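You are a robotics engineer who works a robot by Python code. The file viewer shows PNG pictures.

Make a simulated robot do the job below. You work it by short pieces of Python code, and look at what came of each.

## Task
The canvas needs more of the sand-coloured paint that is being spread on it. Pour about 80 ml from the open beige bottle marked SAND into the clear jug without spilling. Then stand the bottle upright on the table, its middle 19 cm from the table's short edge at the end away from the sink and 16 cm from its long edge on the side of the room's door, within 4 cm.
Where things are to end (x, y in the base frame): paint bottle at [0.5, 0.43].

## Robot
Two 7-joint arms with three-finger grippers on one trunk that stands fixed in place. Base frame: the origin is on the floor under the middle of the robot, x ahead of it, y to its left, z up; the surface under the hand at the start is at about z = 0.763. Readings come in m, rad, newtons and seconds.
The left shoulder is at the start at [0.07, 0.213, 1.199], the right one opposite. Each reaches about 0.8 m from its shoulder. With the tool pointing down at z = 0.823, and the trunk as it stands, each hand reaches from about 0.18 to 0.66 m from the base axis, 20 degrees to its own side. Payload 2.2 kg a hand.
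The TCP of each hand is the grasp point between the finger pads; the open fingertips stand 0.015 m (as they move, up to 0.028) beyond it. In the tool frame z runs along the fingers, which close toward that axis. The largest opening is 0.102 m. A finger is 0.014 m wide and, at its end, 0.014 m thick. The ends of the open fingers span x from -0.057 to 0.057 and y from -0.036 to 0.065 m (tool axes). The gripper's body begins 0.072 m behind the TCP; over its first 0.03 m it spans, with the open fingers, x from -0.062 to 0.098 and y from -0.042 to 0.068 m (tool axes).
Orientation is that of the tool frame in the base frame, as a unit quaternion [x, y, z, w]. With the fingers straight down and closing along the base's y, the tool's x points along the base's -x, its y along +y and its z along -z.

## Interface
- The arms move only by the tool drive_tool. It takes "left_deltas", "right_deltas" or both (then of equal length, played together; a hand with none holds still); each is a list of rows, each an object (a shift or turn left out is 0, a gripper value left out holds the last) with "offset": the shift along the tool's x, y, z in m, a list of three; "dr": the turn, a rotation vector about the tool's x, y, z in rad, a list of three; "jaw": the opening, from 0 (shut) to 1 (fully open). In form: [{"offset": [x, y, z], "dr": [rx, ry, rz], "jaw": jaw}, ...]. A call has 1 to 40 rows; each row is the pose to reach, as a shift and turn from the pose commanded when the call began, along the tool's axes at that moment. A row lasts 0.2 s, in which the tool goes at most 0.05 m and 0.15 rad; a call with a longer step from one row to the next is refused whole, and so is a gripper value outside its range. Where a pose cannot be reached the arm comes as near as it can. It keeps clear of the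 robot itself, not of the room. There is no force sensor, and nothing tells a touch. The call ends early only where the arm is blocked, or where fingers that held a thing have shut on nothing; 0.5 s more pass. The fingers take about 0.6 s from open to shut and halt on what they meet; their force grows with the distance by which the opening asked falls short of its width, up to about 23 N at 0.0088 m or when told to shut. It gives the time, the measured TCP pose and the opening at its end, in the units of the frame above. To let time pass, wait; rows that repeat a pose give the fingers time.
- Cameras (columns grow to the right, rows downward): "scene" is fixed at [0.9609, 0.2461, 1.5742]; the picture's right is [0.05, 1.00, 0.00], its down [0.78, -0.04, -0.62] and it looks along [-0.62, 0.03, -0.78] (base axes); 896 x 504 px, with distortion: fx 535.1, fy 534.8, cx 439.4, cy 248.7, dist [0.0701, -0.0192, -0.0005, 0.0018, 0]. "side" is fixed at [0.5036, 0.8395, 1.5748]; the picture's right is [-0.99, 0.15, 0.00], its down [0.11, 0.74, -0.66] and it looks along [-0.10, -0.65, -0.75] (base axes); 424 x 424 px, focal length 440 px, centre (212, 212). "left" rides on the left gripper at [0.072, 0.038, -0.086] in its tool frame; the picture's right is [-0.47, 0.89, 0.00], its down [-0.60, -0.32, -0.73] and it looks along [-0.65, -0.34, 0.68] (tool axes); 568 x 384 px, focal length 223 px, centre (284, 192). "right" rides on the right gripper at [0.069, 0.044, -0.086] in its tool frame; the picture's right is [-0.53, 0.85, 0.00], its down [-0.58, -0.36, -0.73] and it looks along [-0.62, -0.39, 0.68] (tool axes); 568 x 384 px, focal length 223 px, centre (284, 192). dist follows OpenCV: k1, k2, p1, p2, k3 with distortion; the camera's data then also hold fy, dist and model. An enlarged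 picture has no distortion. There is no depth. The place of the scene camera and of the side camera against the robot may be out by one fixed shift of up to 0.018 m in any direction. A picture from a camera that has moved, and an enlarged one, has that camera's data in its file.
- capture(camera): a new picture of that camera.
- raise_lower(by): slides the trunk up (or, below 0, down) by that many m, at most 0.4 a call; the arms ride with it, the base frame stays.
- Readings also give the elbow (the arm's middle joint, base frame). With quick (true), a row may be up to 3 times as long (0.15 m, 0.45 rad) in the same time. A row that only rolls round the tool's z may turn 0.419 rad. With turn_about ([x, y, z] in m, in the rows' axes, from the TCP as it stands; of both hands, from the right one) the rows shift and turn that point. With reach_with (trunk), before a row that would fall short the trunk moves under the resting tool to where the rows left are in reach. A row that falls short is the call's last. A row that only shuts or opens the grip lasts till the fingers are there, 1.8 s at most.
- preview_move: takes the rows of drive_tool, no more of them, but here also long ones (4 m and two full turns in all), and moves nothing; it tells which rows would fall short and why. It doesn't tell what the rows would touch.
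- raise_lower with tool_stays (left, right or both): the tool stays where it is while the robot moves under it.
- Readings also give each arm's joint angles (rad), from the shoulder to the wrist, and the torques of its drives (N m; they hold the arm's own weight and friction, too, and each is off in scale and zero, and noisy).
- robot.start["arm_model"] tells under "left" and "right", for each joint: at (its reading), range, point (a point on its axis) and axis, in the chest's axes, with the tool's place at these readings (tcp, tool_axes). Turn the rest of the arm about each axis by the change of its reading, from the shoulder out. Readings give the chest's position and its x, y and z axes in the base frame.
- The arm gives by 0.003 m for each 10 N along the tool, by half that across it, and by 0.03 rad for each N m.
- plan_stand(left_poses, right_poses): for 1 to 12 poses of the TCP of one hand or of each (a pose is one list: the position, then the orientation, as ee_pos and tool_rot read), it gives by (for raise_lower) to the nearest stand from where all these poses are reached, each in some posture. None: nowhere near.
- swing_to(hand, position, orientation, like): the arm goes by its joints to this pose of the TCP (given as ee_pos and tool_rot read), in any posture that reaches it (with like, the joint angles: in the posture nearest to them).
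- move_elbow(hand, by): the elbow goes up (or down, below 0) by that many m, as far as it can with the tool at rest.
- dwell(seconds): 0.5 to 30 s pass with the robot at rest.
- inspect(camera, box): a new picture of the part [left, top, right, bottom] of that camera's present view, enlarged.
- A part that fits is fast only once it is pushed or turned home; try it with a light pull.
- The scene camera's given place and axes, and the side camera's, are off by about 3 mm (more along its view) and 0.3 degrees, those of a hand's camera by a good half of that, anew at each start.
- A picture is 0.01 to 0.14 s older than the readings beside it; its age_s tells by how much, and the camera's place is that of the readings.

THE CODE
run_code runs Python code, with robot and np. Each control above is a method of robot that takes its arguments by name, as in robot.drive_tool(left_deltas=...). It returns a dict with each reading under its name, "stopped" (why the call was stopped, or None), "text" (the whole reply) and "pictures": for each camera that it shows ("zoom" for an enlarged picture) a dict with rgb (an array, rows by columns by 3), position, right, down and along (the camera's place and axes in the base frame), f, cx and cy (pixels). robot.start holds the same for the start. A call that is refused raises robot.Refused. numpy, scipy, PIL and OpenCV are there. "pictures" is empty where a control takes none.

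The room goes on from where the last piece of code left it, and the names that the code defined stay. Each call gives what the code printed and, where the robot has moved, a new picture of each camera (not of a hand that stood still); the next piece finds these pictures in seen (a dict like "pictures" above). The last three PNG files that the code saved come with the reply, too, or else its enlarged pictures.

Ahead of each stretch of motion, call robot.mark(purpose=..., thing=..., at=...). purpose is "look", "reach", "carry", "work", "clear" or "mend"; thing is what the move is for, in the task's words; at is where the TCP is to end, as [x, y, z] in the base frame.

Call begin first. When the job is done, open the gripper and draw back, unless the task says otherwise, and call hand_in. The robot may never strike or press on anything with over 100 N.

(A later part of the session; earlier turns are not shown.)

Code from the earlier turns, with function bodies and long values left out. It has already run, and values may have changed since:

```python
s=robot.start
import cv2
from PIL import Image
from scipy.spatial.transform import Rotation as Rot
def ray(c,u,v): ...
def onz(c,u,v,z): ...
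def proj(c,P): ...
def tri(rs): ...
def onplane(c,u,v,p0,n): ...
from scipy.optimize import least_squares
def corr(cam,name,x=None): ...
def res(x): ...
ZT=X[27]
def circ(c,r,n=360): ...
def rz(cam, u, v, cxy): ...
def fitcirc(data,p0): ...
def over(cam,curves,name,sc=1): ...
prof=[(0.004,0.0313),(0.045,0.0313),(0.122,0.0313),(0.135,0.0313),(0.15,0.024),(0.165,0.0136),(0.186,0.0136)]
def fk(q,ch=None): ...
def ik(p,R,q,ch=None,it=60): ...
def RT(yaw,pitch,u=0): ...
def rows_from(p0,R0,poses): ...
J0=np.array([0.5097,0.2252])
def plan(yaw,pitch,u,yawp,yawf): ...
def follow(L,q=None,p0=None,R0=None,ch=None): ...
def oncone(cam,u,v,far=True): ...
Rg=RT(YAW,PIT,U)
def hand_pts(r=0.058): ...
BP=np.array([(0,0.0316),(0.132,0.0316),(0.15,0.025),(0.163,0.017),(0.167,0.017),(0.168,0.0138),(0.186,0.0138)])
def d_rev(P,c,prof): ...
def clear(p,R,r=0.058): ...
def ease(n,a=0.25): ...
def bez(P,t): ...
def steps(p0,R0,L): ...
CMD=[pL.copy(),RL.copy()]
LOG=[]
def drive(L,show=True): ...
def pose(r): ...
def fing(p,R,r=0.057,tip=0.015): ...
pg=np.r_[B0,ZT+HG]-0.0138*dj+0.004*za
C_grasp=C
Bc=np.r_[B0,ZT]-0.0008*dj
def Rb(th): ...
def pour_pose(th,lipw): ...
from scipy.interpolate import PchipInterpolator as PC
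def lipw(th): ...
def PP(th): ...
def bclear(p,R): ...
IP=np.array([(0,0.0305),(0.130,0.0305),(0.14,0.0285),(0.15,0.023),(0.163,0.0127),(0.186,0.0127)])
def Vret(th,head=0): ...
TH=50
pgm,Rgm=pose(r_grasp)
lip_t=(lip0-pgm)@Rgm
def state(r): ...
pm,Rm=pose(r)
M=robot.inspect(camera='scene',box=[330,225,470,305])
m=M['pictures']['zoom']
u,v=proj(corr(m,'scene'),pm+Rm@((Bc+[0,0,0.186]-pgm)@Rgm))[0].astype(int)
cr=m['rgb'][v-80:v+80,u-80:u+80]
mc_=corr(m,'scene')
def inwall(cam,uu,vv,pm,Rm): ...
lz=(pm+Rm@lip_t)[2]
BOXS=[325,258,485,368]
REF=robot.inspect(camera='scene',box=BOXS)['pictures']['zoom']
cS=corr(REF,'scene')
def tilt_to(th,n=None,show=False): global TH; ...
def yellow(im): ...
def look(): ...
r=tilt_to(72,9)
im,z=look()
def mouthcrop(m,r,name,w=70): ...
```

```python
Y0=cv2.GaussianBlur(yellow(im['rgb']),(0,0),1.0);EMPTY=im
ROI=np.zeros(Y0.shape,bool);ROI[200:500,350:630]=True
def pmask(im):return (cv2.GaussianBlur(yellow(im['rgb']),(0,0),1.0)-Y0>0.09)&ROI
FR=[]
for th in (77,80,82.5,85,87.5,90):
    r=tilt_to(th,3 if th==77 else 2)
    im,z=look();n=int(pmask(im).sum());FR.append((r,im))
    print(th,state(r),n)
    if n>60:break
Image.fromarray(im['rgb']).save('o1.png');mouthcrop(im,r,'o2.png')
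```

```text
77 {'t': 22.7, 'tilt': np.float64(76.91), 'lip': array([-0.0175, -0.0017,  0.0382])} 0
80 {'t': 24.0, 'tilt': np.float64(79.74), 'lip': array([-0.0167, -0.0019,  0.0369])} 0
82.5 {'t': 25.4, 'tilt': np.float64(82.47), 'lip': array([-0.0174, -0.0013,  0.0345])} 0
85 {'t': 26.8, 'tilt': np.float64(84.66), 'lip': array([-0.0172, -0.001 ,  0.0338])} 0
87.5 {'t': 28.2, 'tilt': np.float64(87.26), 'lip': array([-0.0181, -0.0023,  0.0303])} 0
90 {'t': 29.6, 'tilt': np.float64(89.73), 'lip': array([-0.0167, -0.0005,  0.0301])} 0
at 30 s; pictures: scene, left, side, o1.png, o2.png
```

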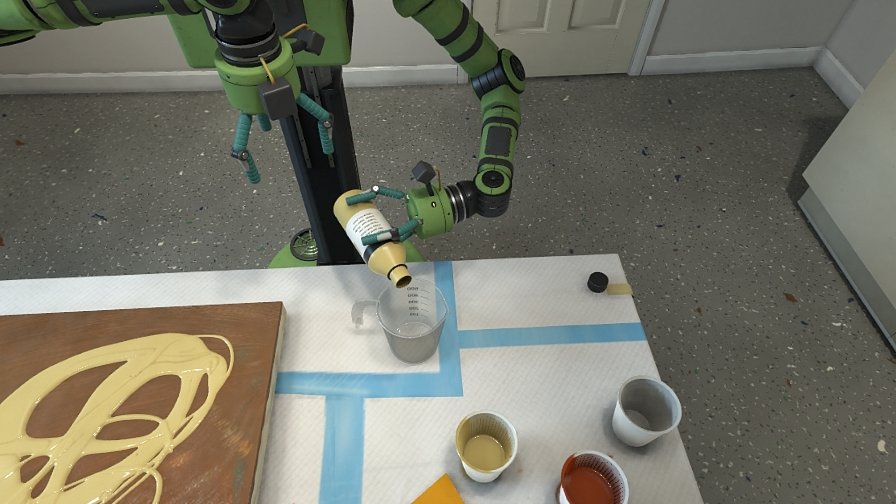

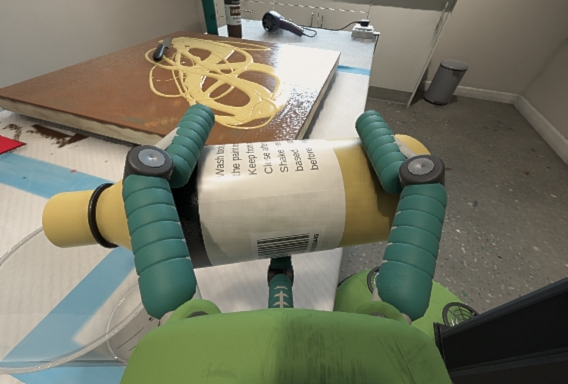

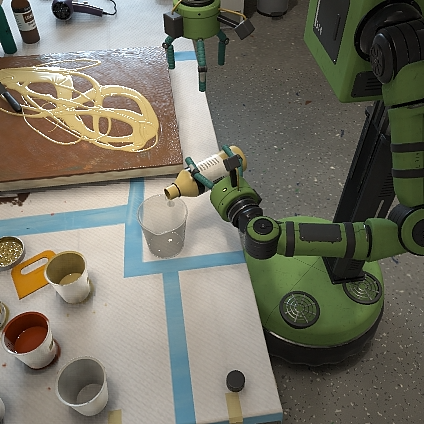

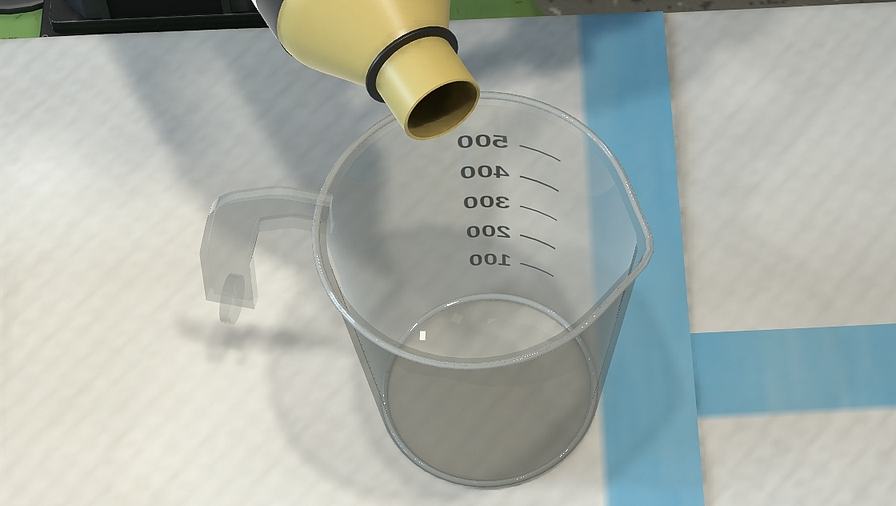

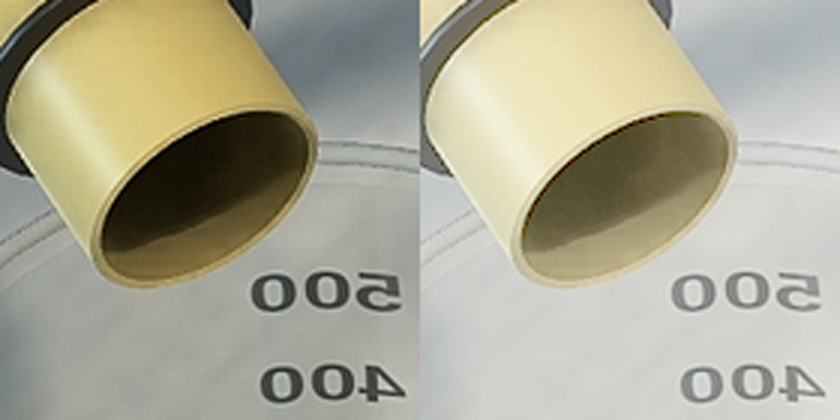

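```python
robot.mark(purpose='work',thing='pour about 80 ml of SAND paint into the clear jug',at=[float(v) for v in PP(98)[0]])
for th in (92,94,96,98):
    r=tilt_to(th,2)
    im,z=look();n=int(pmask(im).sum());FR.append((r,im))
    print(th,state(r),n)
    if n>60:break
Image.fromarray(im['rgb']).save('o1.png')
```

```text
92 {'t': 31.9, 'tilt': np.float64(91.79), 'lip': array([-0.0171, -0.0001,  0.029 ])} 0
94 {'t': 33.4, 'tilt': np.float64(93.88), 'lip': array([-0.0164, -0.0011,  0.0282])} 5789
at 34 s; pictures: scene, left, side, o1.png
```

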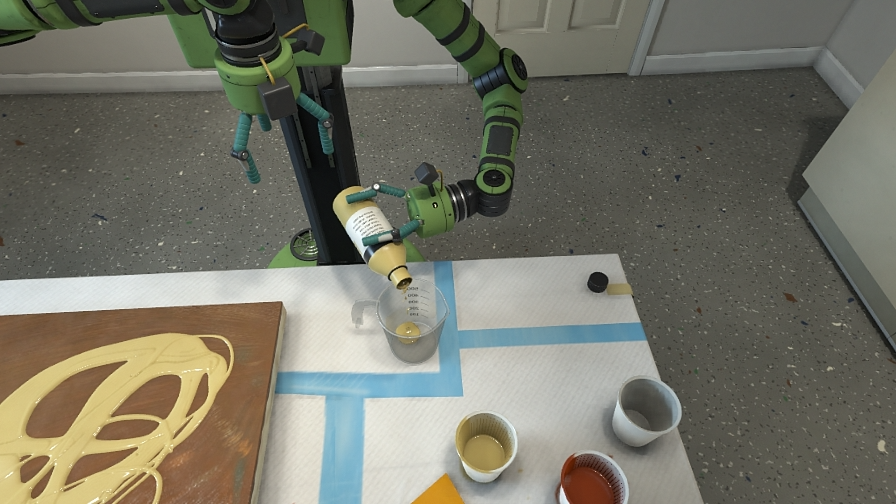

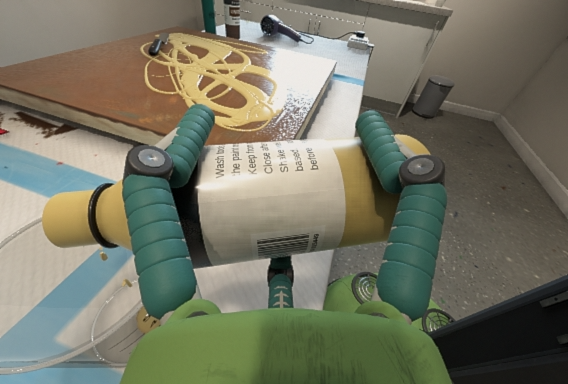

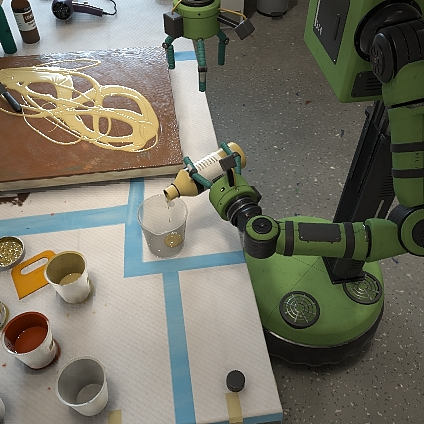

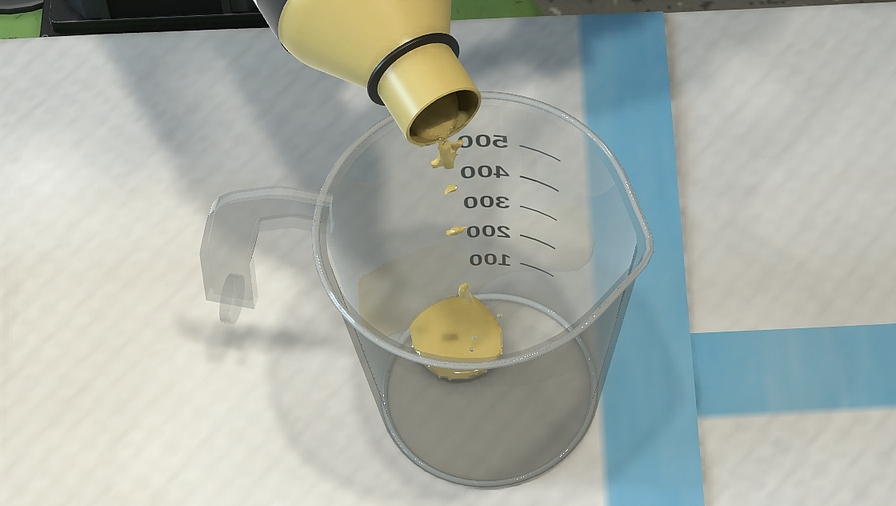

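```python
HB=0.002
def rin(h):return 0.0372+h*0.115
def vol(h):
    a,b=rin(HB),rin(h);return 1e6*np.pi*(h-HB)*(a*a+a*b+b*b)/3
HL=np.linspace(0,0.035,36)
def far_edge(cam,h,cols):
    uv=proj(cam,circ([*J0,ZT+h],rin(h),721));c0=proj(cam,[*J0,ZT+h])[0]
    up=uv[uv[:,1]<c0[1]-5];o=np.argsort(up[:,0]);return np.interp(cols,up[o,0],up[o,1])
COLS=np.array([410,420,430,440,495,510,525,540,555,570])
FE=np.array([far_edge(cS,h,COLS) for h in HL])
def level(im):
    Y=cv2.GaussianBlur(yellow(im['rgb']),(0,0),1.0)-Y0;out=[]
    for j,cu in enumerate(COLS):
        col=Y[205:400,cu-1:cu+2].mean(1)>0.13
        k=np.where(np.convolve(col,np.ones(8),'valid')==8)[0]
        out.append(np.interp(-(205+k[0]-0.5),-FE[:,j],HL) if len(k) else np.nan)
    return np.array(out)
def montage(ims,name):
    t=[i['rgb'][90:500,330:660] for i in ims]
    while len(t)%3:t.append(np.zeros_like(t[0]))
    Image.fromarray(np.vstack([np.hstack(t[i:i+3]) for i in range(0,len(t),3)])).save(name)
ims=[]
for i in range(3):
    r=robot.dwell(seconds=0.7);im,z=look();ims.append(im);FR.append((r,im));lv=level(im)
    print(state(r),pmask(im).sum(),np.round(lv*1000,1))
montage(ims,'o1.png')
print([(h,round(vol(h/1000),1)) for h in (10,14,16,18,19,20,22.6)])
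```

```text
{'t': 37.7, 'tilt': np.float64(94.03), 'lip': array([-0.0164, -0.001 ,  0.0278])} 24375 [11.6 10.9 10.8 11.  10.1  9.6  8.5  8.8  8.5  7.6]
{'t': 39.1, 'tilt': np.float64(94.03), 'lip': array([-0.0164, -0.001 ,  0.0278])} 27900 [12.1 10.9 10.8 10.4 10.1  9.6  9.1  9.4  8.5  8.8]
{'t': 40.5, 'tilt': np.float64(94.03), 'lip': array([-0.0164, -0.001 ,  0.0278])} 30582 [11.6 10.9 10.8 35.  10.1 10.2  9.7  9.4  9.6  9.3]
[(10, 36.1), (14, 54.8), (16, 64.3), (18, 73.9), (19, 78.8), (20, 83.7), (22.6, 96.5)]
at 41 s; pictures: scene, side, o1.png
```

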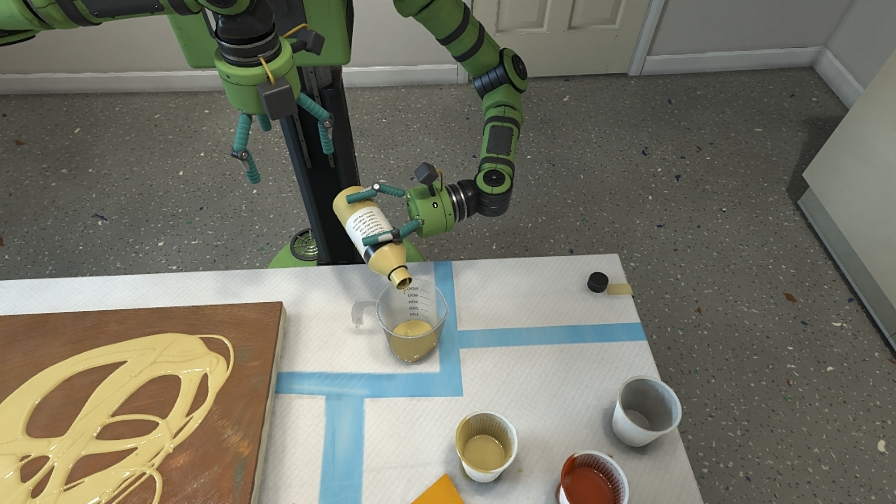

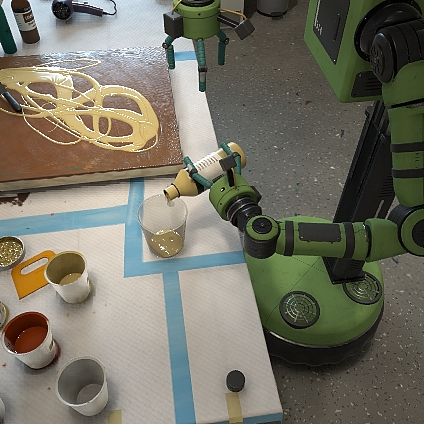

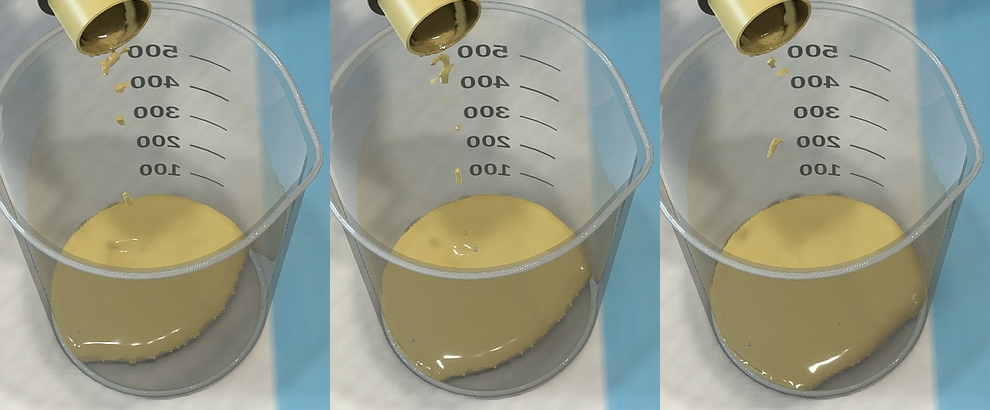

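```python
r=tilt_to(96,2);ims=[]
for i in range(6):
    if i:r=robot.dwell(seconds=0.6)
    im,z=look();ims.append(im);FR.append((r,im));lv=level(im);h=np.nanmedian(lv)
    print(state(r),pmask(im).sum(),np.round(lv*1000,1),round(vol(h),1))
    if h>0.0138:break
montage(ims,'o1.png')
SD=robot.inspect(camera='side',box=[128,192,200,264])['pictures']['zoom']
Image.fromarray(cv2.resize(SD['rgb'],None,fx=2,fy=2,interpolation=cv2.INTER_CUBIC)).save('o2.png')
Image.fromarray(cv2.resize(im['rgb'][220:500,340:640],None,fx=3,fy=3,interpolation=cv2.INTER_CUBIC)).save('o3.png')
```

```text
{'t': 45.0, 'tilt': np.float64(95.65), 'lip': array([-0.0162, -0.0015,  0.0265])} 33371 [12.6 12.  11.4 11.6 11.3 10.8 10.9 10.6 10.8 11.1] 41.6
{'t': 46.3, 'tilt': np.float64(95.83), 'lip': array([-0.0162, -0.0019,  0.0264])} 33511 [12.6 12.  11.9 35.  11.9 11.4 10.9 10.6 10.8 11.1] 43.8
{'t': 47.5, 'tilt': np.float64(95.83), 'lip': array([-0.0162, -0.0018,  0.0264])} 33849 [14.1 13.6 13.  35.  12.5 12.  12.2 11.8 12.  12.2] 47.1
{'t': 48.9, 'tilt': np.float64(95.83), 'lip': array([-0.0162, -0.0018,  0.0264])} 33956 [14.1 13.6 13.  12.7 13.1 12.6 13.4 13.1 13.2 13.4] 50.9
{'t': 50.1, 'tilt': np.float64(95.83), 'lip': array([-0.0162, -0.0018,  0.0264])} 34186 [14.6 13.6 13.  32.4 13.7 13.2 13.4 13.7 13.2 13.4] 52.4
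{'t': 51.4, 'tilt': np.float64(95.83), 'lip': array([-0.0162, -0.0018,  0.0264])} 34110 [15.6 14.7 14.1 13.8 13.7 13.2 13.4 13.7 13.2 13.4] 53.3
at 53 s; pictures: scene, left, side, o1.png, o2.png, o3.png
```

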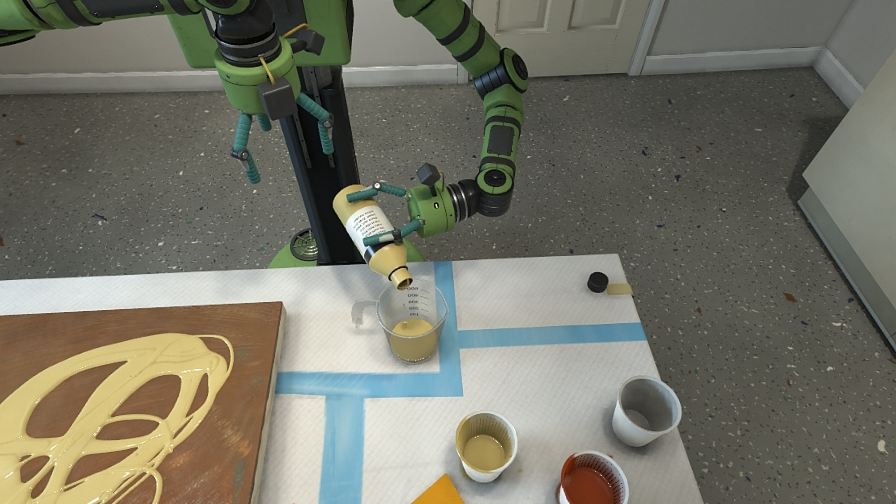

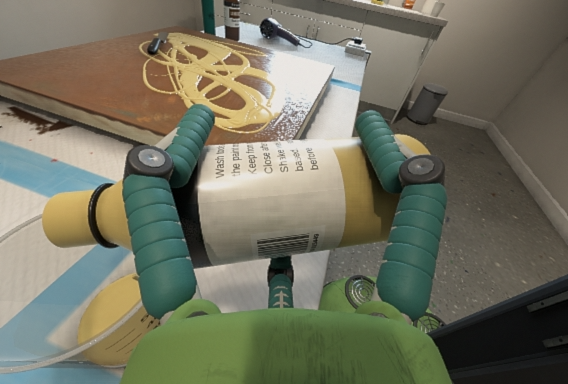

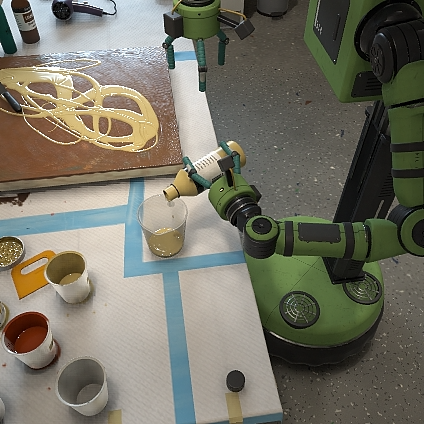

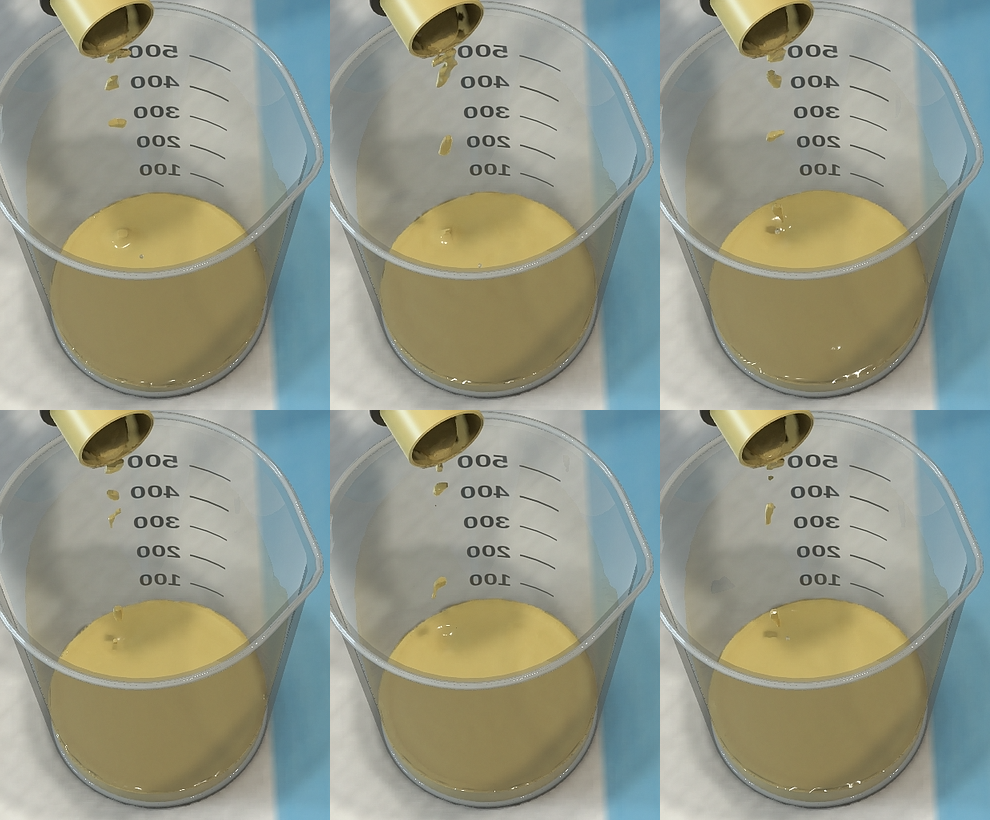

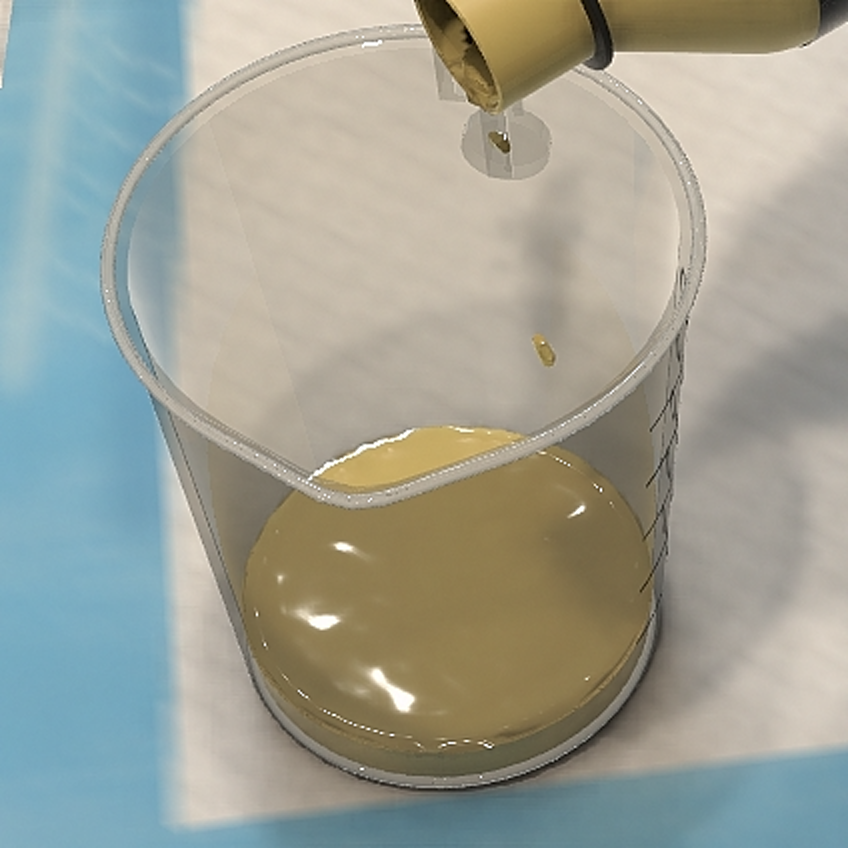

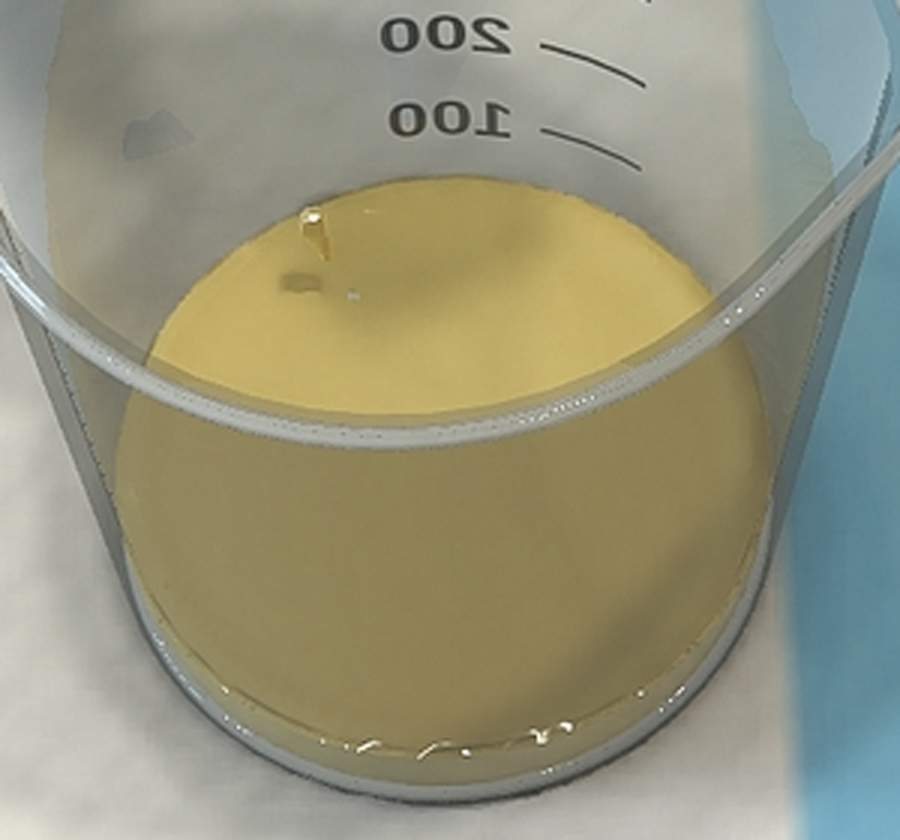

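```python
cD=corr(SD,'side')
f3=lambda pts:[(340+(x+.5)/3-.5,220+(y+.5)/3-.5) for x,y in pts]
f2=lambda pts:[((x+.5)/2-.5,(y+.5)/2-.5) for x,y in pts]
surfS=f3([(450,177),(350,190),(560,192),(250,238),(660,246),(180,306),(715,305),(115,490),(774,470),(450,756),(300,731),(600,717),(200,665),(700,640)])
surfD=f2([(450,426),(370,440),(545,446),(610,483),(645,530),(290,494),(255,550),(244,605),(440,752),(340,733),(540,733),(280,692),(610,684)])
print('surf both',fitcirc([(cS,surfS),(cD,surfD)],[0.51,0.225,0.777,0.04]))
def fitzr(data,c=J0):
    def f(p):return np.array([np.hypot(*(onz(cam,u,v,p[0])[:2]-c))-p[1] for cam,pts in data for u,v in pts])
    so=least_squares(f,[0.777,0.04],x_scale=0.001);return np.round(so.x-[ZT,0],4),np.round(np.abs(so.fun).max(),4)
print('scene',fitzr([(cS,surfS)]),'side',fitzr([(cD,surfD)]))
botS=f3([(450,787),(300,760),(600,745)]);botD=f2([(440,775),(340,757),(550,751)])
outS=f3([(450,803),(300,776),(600,766)]);outD=f2([(440,789),(340,771),(550,766)])
for hh in(0,0.002,0.003):
    print(hh,[round(np.hypot(*(onz(c_,u,v,ZT+hh)[:2]-J0)),4) for c_,pts in((cS,botS),(cD,botD),(cS,outS),(cD,outD)) for u,v in pts])
for ml,a_,b_ in[(100,(553,276),(640,591)),(200,(555,248.5),(644,541)),(300,(557,219.5),(648,487)),(400,(558.5,190.5),(651,432))]:
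    P,e=tri([ray(cS,*a_),ray(cD,*f2([b_])[0])]);print(ml,round(P[2]-ZT,4),round(np.hypot(*(P[:2]-J0)),4),np.round(e,4))
Image.fromarray(cv2.resize(EMPTY['rgb'][220:500,340:640],None,fx=3,fy=3,interpolation=cv2.INTER_CUBIC)).save('o1.png')
```

```text
surf both (array([0.51  , 0.2244, 0.7779, 0.0396]), np.float64(0.0011))
scene (array([0.0113, 0.0397]), np.float64(0.0012)) side (array([0.0128, 0.0396]), np.float64(0.0013))
0 [np.float64(0.038), np.float64(0.0386), np.float64(0.0374), np.float64(0.0355), np.float64(0.0371), np.float64(0.0361), np.float64(0.0401), np.float64(0.0404), np.float64(0.0399), np.float64(0.0388), np.float64(0.0397), np.float64(0.0392)]
0.002 [np.float64(0.039), np.float64(0.0394), np.float64(0.0383), np.float64(0.0369), np.float64(0.0381), np.float64(0.0374), np.float64(0.0411), np.float64(0.0412), np.float64(0.0408), np.float64(0.0402), np.float64(0.0408), np.float64(0.0405)]
0.003 [np.float64(0.0395), np.float64(0.0398), np.float64(0.0388), np.float64(0.0377), np.float64(0.0387), np.float64(0.0381), np.float64(0.0416), np.float64(0.0417), np.float64(0.0412), np.float64(0.0409), np.float64(0.0414), np.float64(0.0412)]
100 0.0287 0.0398 [0.0039 0.0039]
200 0.0452 0.0417 [0.0039 0.0039]
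300 0.0624 0.0436 [0.004 0.004]
400 0.0792 0.0453 [0.004 0.004]
at 53 s; pictures: o1.png
```

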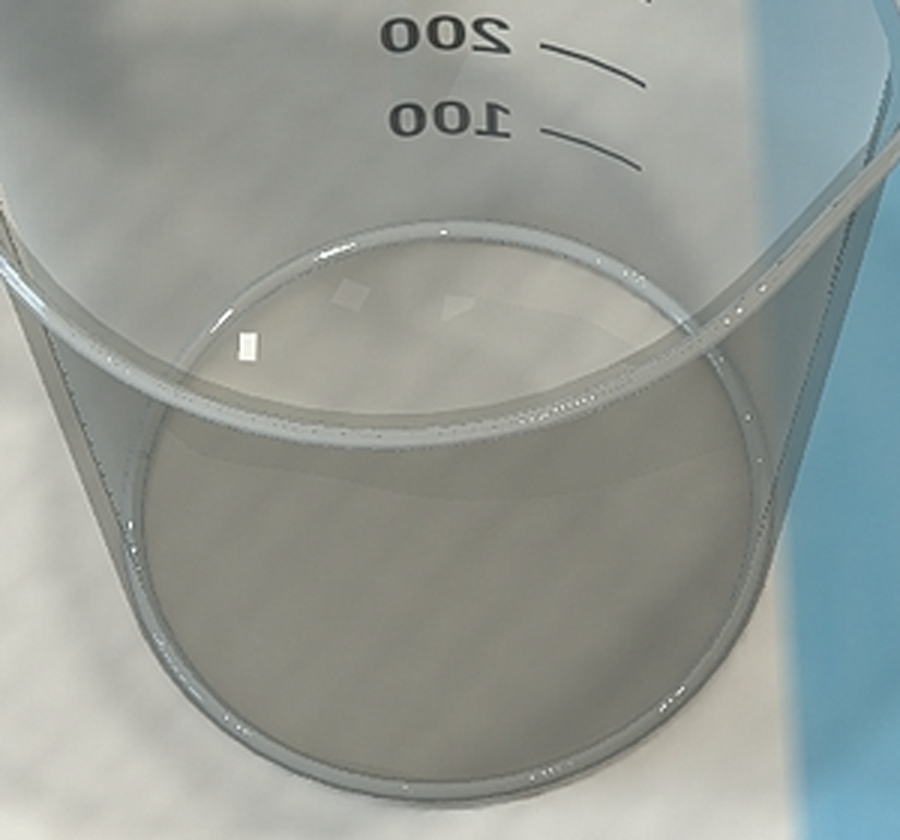

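```python
HB=0.0025
def rin(h):return 0.0383+h*0.118
COLS=np.array([415,425,435,500,510,520,530,540,550,560,570])
FE=np.array([far_edge(cS,h,COLS) for h in HL])
def level(im):
    Y=cv2.GaussianBlur(yellow(im['rgb']),(0,0),1.0)-Y0;out=[]
    for j,cu in enumerate(COLS):
        col=Y[:,cu-2:cu+3].mean(1);k=int(FE[9,j])+3
        top=np.median(col[k-2:k+3]);thr=0.5*(top+0.03)
        while k>210 and col[k-1]>thr:k-=1
        y=k-(col[k]-thr)/max(col[k]-col[k-1],1e-6)
        out.append(np.interp(-y,-FE[:,j],HL))
    return np.array(out)
h0=np.median(level(im));print('last frame',np.round(level(im)*1000,1),vol(h0))
assert abs(h0-0.0114)<0.001
r=tilt_to(99.5,3);ims=[];hist=[];tl=r['t']
for i in range(24):
    im,z=look();ims.append(im);FR.append((r,im));lv=level(im);h=np.median(lv);V=vol(h);hist.append((r['t'],V))
    rate=(hist[-1][1]-hist[max(0,len(hist)-3)][1])/max(0.1,hist[-1][0]-hist[max(0,len(hist)-3)][0])
    print(r['t'],state(r)['tilt'],round(h*1000,1),round(V,1),round(rate,1))
    if V+1.2*max(rate,0)>=79.5:break
    if r['t']-tl>3.5 and rate<1.3 and V<75 and TH<108:
        r=tilt_to(TH+1.8,2);tl=r['t']
    else:r=robot.dwell(seconds=0.5)
r=tilt_to(72,8);print(state(r))
im,z=look();print(np.round(level(im)*1000,1),vol(np.median(level(im))))
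montage(ims[-5:]+[im],'o1.png')
SD=robot.inspect(camera='side',box=[128,192,200,264])['pictures']['zoom']
im,z=look();print(np.round(level(im)*1000,1),vol(np.median(level(im))))
Image.fromarray(cv2.resize(SD['rgb'],None,fx=2,fy=2,interpolation=cv2.INTER_CUBIC)).save('o2.png')
Image.fromarray(cv2.resize(im['rgb'][220:500,340:640],None,fx=3,fy=3,interpolation=cv2.INTER_CUBIC)).save('o3.png')
```

```text
last frame [12.9 12.4 12.  11.9 11.4 11.3 11.4 11.3 11.1 11.  10.8] 42.573514667952736
56.8 99.48 13.8 54.8 0.0
58.0 99.48 15.2 61.6 5.6
59.2 99.48 16.1 66.5 4.9
60.5 99.48 17.2 71.8 4.1
61.7 99.48 17.4 73.2 2.7
62.9 99.48 18.3 77.7 2.5
{'t': 65.5, 'tilt': np.float64(71.97), 'lip': array([-0.0193, -0.0009,  0.0449])}
[20.5 20.4 20.2 19.4 19.2 19.1 19.  18.8 18.2 18.2 18.1] 81.59182671822019
[20.5 20.4 20.2 19.3 19.2 19.1 19.  18.8 18.1 18.2 18.1] 81.66828462734196
at 67 s; pictures: scene, left, side, o1.png, o2.png, o3.png
```

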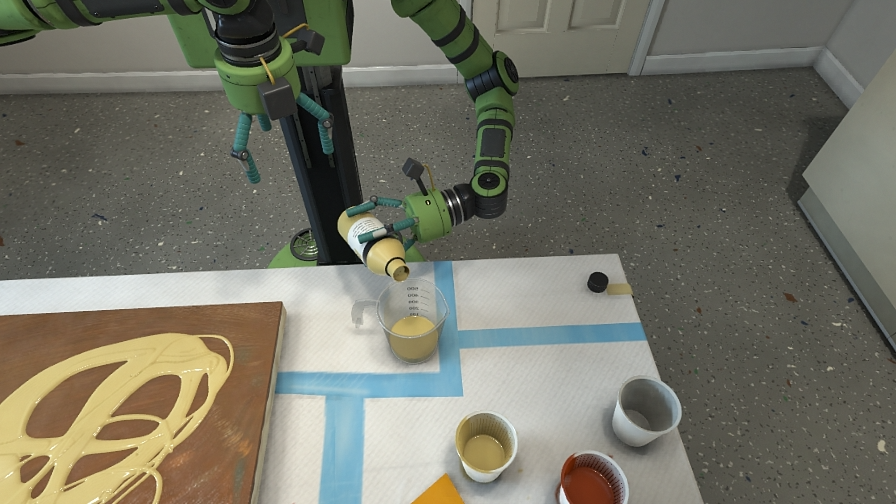

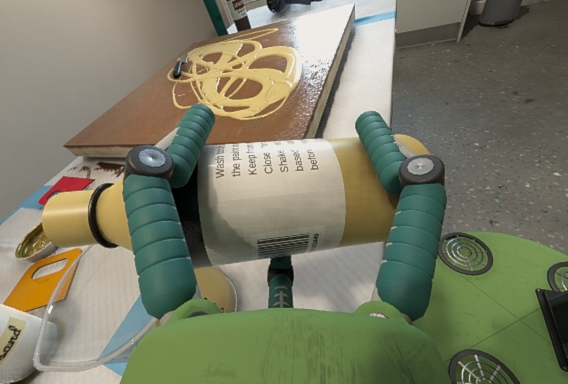

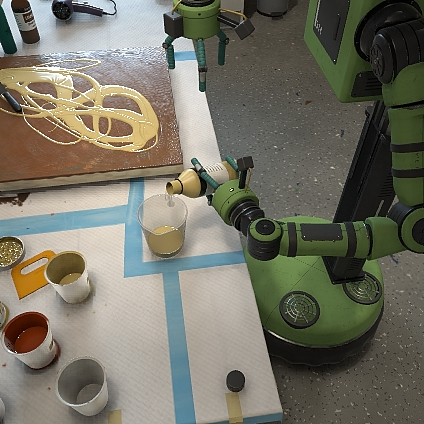

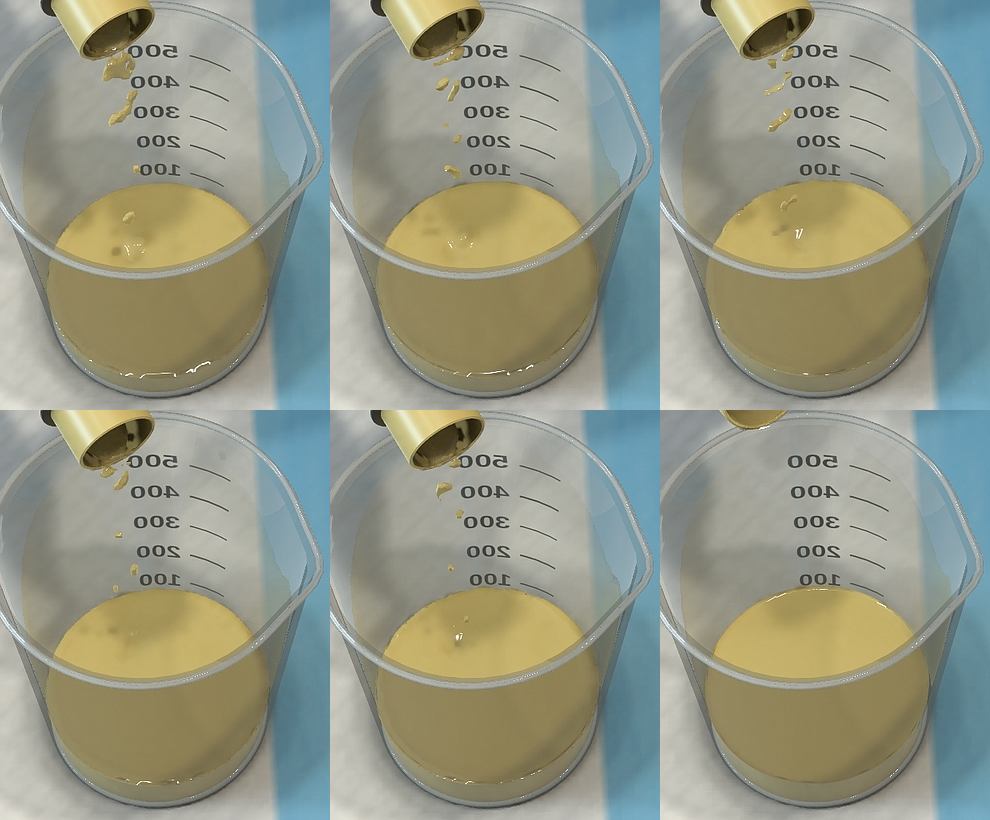

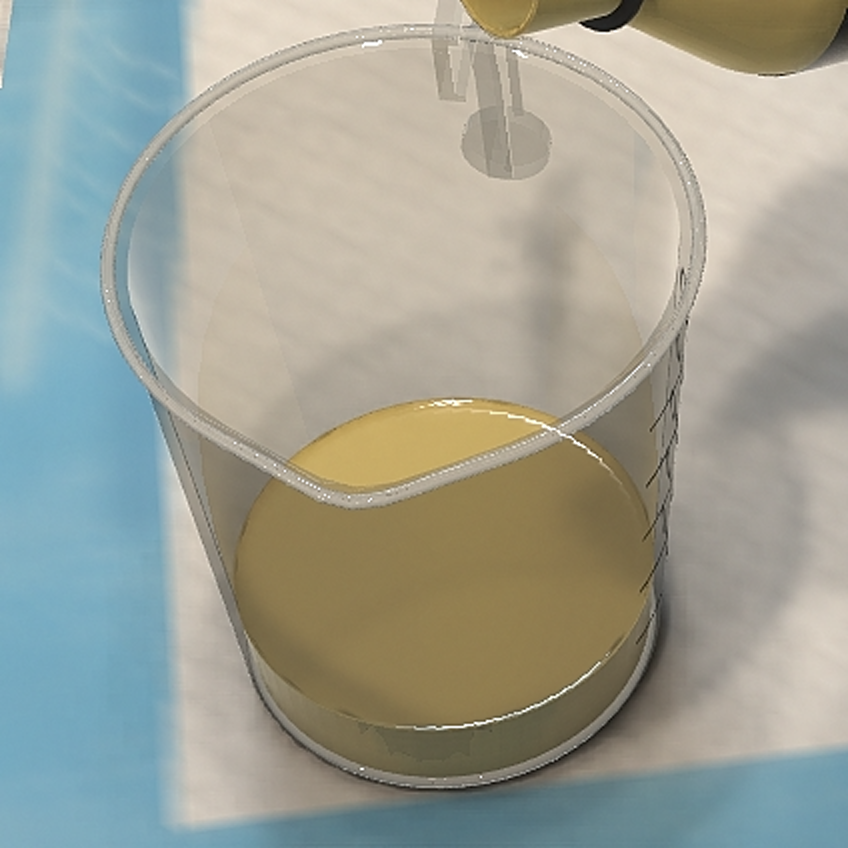

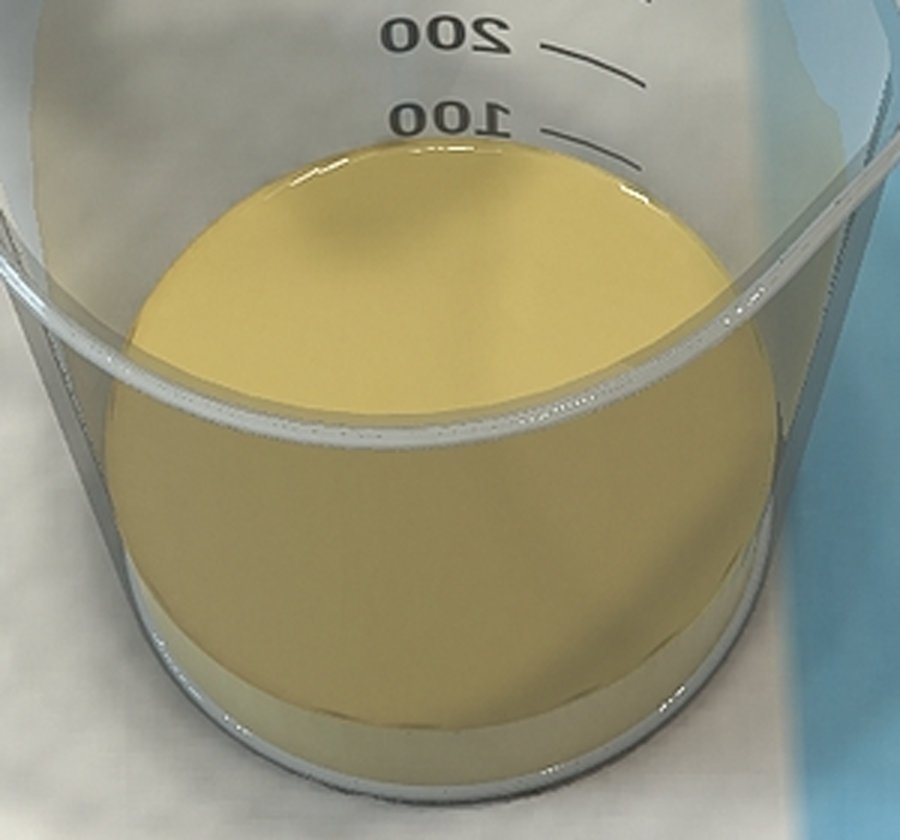

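```python
C=robot.capture(camera='left')['pictures']['left']
g0=cv2.cvtColor(C_grasp['rgb'],cv2.COLOR_RGB2GRAY).astype(np.float32);g1=cv2.cvtColor(C['rgb'],cv2.COLOR_RGB2GRAY).astype(np.float32)
for nm,(x0_,y0_,x1_,y1_) in dict(text1=(212,150,255,182),text2=(285,146,325,180),bar=(252,228,315,254),ring=(80,196,110,244),knuckle=(130,150,168,175)).items():
    T=cv2.resize(g0[y0_:y1_,x0_:x1_],None,fx=4,fy=4,interpolation=cv2.INTER_CUBIC);I=cv2.resize(g1[y0_-8:y1_+8,x0_-8:x1_+8],None,fx=4,fy=4,interpolation=cv2.INTER_CUBIC)
    _,mx,_,loc=cv2.minMaxLoc(cv2.matchTemplate(I,T,cv2.TM_CCOEFF_NORMED));print(nm,np.array(loc)/4-8,round(mx,2))
DY=32
Ry=lambda a:Rot.from_rotvec([0,0,np.radians(a)]).as_matrix()
GO=np.array([0.4995,0.429,ZT])
pf=GO+Ry(DY)@(pg-Bc)+[0,0,-0.0005];Rf=Ry(DY)@Rg
from scipy.interpolate import CubicSpline
ks=[0,0.13,0.28,0.45,0.62,0.78,0.90,1.0]
KP=np.array([PP(72)[0],PP(50)[0]+[-0.001,0.001,0.002],[0.386,0.19,0.896],[0.385,0.275,0.888],[0.425,0.365,0.88],[0.483,0.410,0.866],[*pf[:2],pf[2]+0.011],pf])
sp=PC(ks,KP);st=PC([0,0.13,0.28,0.45,0.55,1],[72,50,24,3,0,0]);sy=PC([0,0.25,0.55,0.86,1],[0,0,15,DY,DY])
carry=[(sp(t),Ry(float(sy(t)))@Rb(float(st(t)))@Rg) for t in ease(28,0.12)]
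print(steps(*CMD,carry))
for p,R in carry:print(np.round(p,3),bclear(p,R),clear(p,R,0.05)[1:])
zf=Rf[:,2]
back=[(bez([pf,pf-0.07*zf,pf-0.11*zf+[0,0,0.0],pf-0.13*zf+[0,0,0.07]],t),Rf) for t in ease(9,0.35)]
print(robot.preview_move(left_deltas=rows_from(*CMD,carry+back))['text'])
cap=np.array([0.411,0.558]);H=hand_pts()
print('cap',min((d_rev(p+H[:,:3]@R.T,cap,np.array([(0,0.019),(0.02,0.019)]))-H[:,3]).min() for p,R in carry+back))
print('back',[round((d_rev(p+H[:,:3]@R.T,GO,BP)-H[:,3]).min(),3) for p,R in back])
```

```text
text1 [ 0.25 -0.25] 0.75
text2 [ 0.25 -0.25] 0.9
bar [-0.25  0.  ] 0.65
ring [0.   0.75] 0.7
knuckle [1.   0.75] 0.58
(np.float64(0.0257), 0.1287)
[0.393 0.158 0.913] [0.0142 0.0813] [0.051 0.083]
[0.393 0.158 0.911] [0.0146 0.0768] [0.048 0.083]
[0.393 0.159 0.908] [0.0168 0.0686] [0.043 0.082]
[0.394 0.16  0.904] [0.02   0.0603] [0.037 0.081]
[0.394 0.161 0.902] [0.0234 0.0539] [0.032 0.077]
[0.392 0.165 0.9  ] [0.0268 0.0494] [0.027 0.075]
[0.389 0.173 0.898] [0.0297 0.0466] [0.025 0.074]
[0.387 0.184 0.897] [0.0311 0.0453] [0.024 0.073]
[0.386 0.196 0.895] [0.0305 0.0447] [0.018 0.073]
[0.385 0.213 0.893] [0.0297 0.0449] [0.015 0.073]
[0.385 0.235 0.891] [0.0317 0.0457] [0.018 0.072]
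[0.385 0.258 0.889] [0.0381 0.0465] [0.03  0.072]
[0.385 0.28  0.888] [0.0474 0.0463] [0.046 0.068]
[0.39  0.303 0.886] [0.0565 0.0457] [0.062 0.066]
[0.401 0.326 0.884] [0.0657 0.0447] [0.079 0.064]
[0.413 0.348 0.882] [0.0758 0.0428] [0.084 0.062]
[0.426 0.366 0.88 ] [0.0851 0.0405] [0.086 0.059]
[0.44  0.381 0.877] [0.0932 0.0377] [0.088 0.057]
[0.458 0.394 0.874] [0.1013 0.0343] [0.09  0.053]
[0.474 0.405 0.87 ] [0.1086 0.0304] [0.094 0.049]
[0.484 0.41  0.866] [0.1129 0.0262] [0.096 0.045]
[0.49  0.413 0.86 ] [0.1153 0.0209] [0.097 0.04 ]
[0.495 0.415 0.854] [0.117  0.0151] [0.098 0.034]
[0.496 0.416 0.849] [0.1175 0.0098] [0.097 0.029]
[0.496 0.416 0.844] [0.1175 0.0051] [0.097 0.024]
[0.496 0.416 0.841] [0.1175 0.0015] [0.097 0.02 ]
[0.496 0.416 0.839] [ 0.1175 -0.0002] [0.097 0.019]
[0.496 0.416 0.839] [ 0.1175 -0.0005] [0.097 0.018]
every row is in reach
cap 0.029746710818273844
back [np.float64(0.003), np.float64(0.003), np.float64(0.008), np.float64(0.024), np.float64(0.044), np.float64(0.065), np.float64(0.077), np.float64(0.085), np.float64(0.087)]
at 67 s; pictures: scene, side
```

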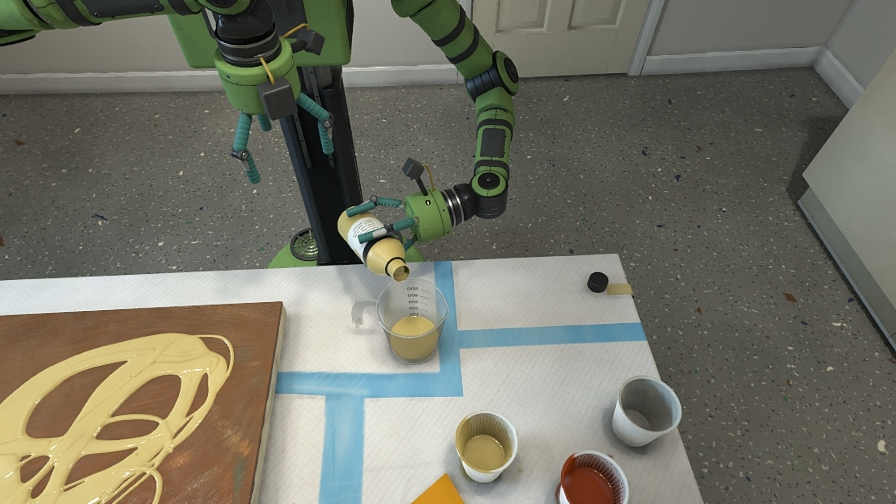

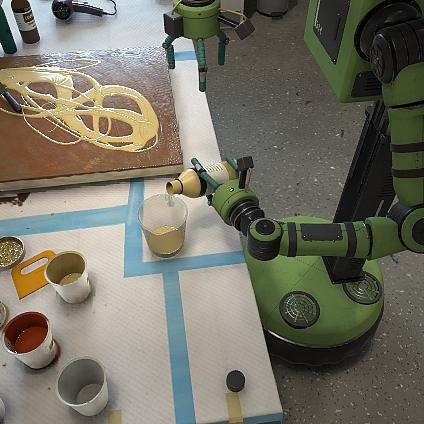

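```python
KP[2,0]=0.379;KP[3,0]=0.379;KP[4,0]=0.422
sp=PC(ks,KP)
carry=[(sp(t),Ry(float(sy(t)))@Rb(float(st(t)))@Rg) for t in ease(28,0.12)]
print(steps(*CMD,carry),min(clear(p,R,0.05)[1] for p,R in carry))
robot.mark(purpose='carry',thing='paint bottle, to its place on the table',at=[float(v) for v in pf])
r=drive(carry);print(state(r))
pm,Rm=pose(r)
A=robot.inspect(camera='scene',box=[440,235,620,360])['pictures']['zoom']
Bz=robot.inspect(camera='side',box=[125,240,245,360])['pictures']['zoom']
cg=[circ([*GO[:2],ZT+h],r_) for h,r_ in prof]
over(corr(A,'scene'),cg,'o1.png');over(corr(Bz,'side'),cg,'o2.png',2)
```

```text
(np.float64(0.026), 0.1287) 0.021
t: 72.9
left_ee_pos: [0.496, 0.4166, 0.839]
left_tool_rot: [0.543, -0.543, 0.619, -0.167]
left_width: 0.0841
left_joint angles: [-0.049, 0.532, 0.394, 1.229, 1.965, -1.016, 0.457]
left_joint torques: [6.65, 9.67, 4.27, 5.21, 0.95, -0.07, 0.12]
left_elbow: [0.085, 0.3769, 0.9408]
right_ee_pos: [0.4066, 0.0705, 1.1193]
right_tool_rot: [-0.001, 1.0, 0.0, 0.001]
right_width: 0.0997
right_joint angles: [1.855, 0.058, -1.463, 1.52, -1.292, 1.703, -1.644]
right_joint torques: [13.43, 2.98, 4.27, -1.7, -0.17, -0.02, -0.2]
right_elbow: [0.3595, -0.2014, 1.2871]
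left joints allow a turn about the tool's z of: [3.491, -2.967]
trunk travel left (down, up): [-0.736, 0.204]
chest position: [-0.0005, -0.0001, 1.1993]
chest axes: [[1.0, 0.0, 0.0001], [0.0, 1.0, 0.0], [-0.0001, 0.0, 1.0]]
err [-0.0004  0.0008  0.0002] [0.0039 0.0034 0.0014]
{'t': 72.9, 'tilt': np.float64(0.5), 'lip': array([0.099 , 0.1913, 0.074 ])}
at 73 s; pictures: scene, left, side, o1.png, o2.png
```

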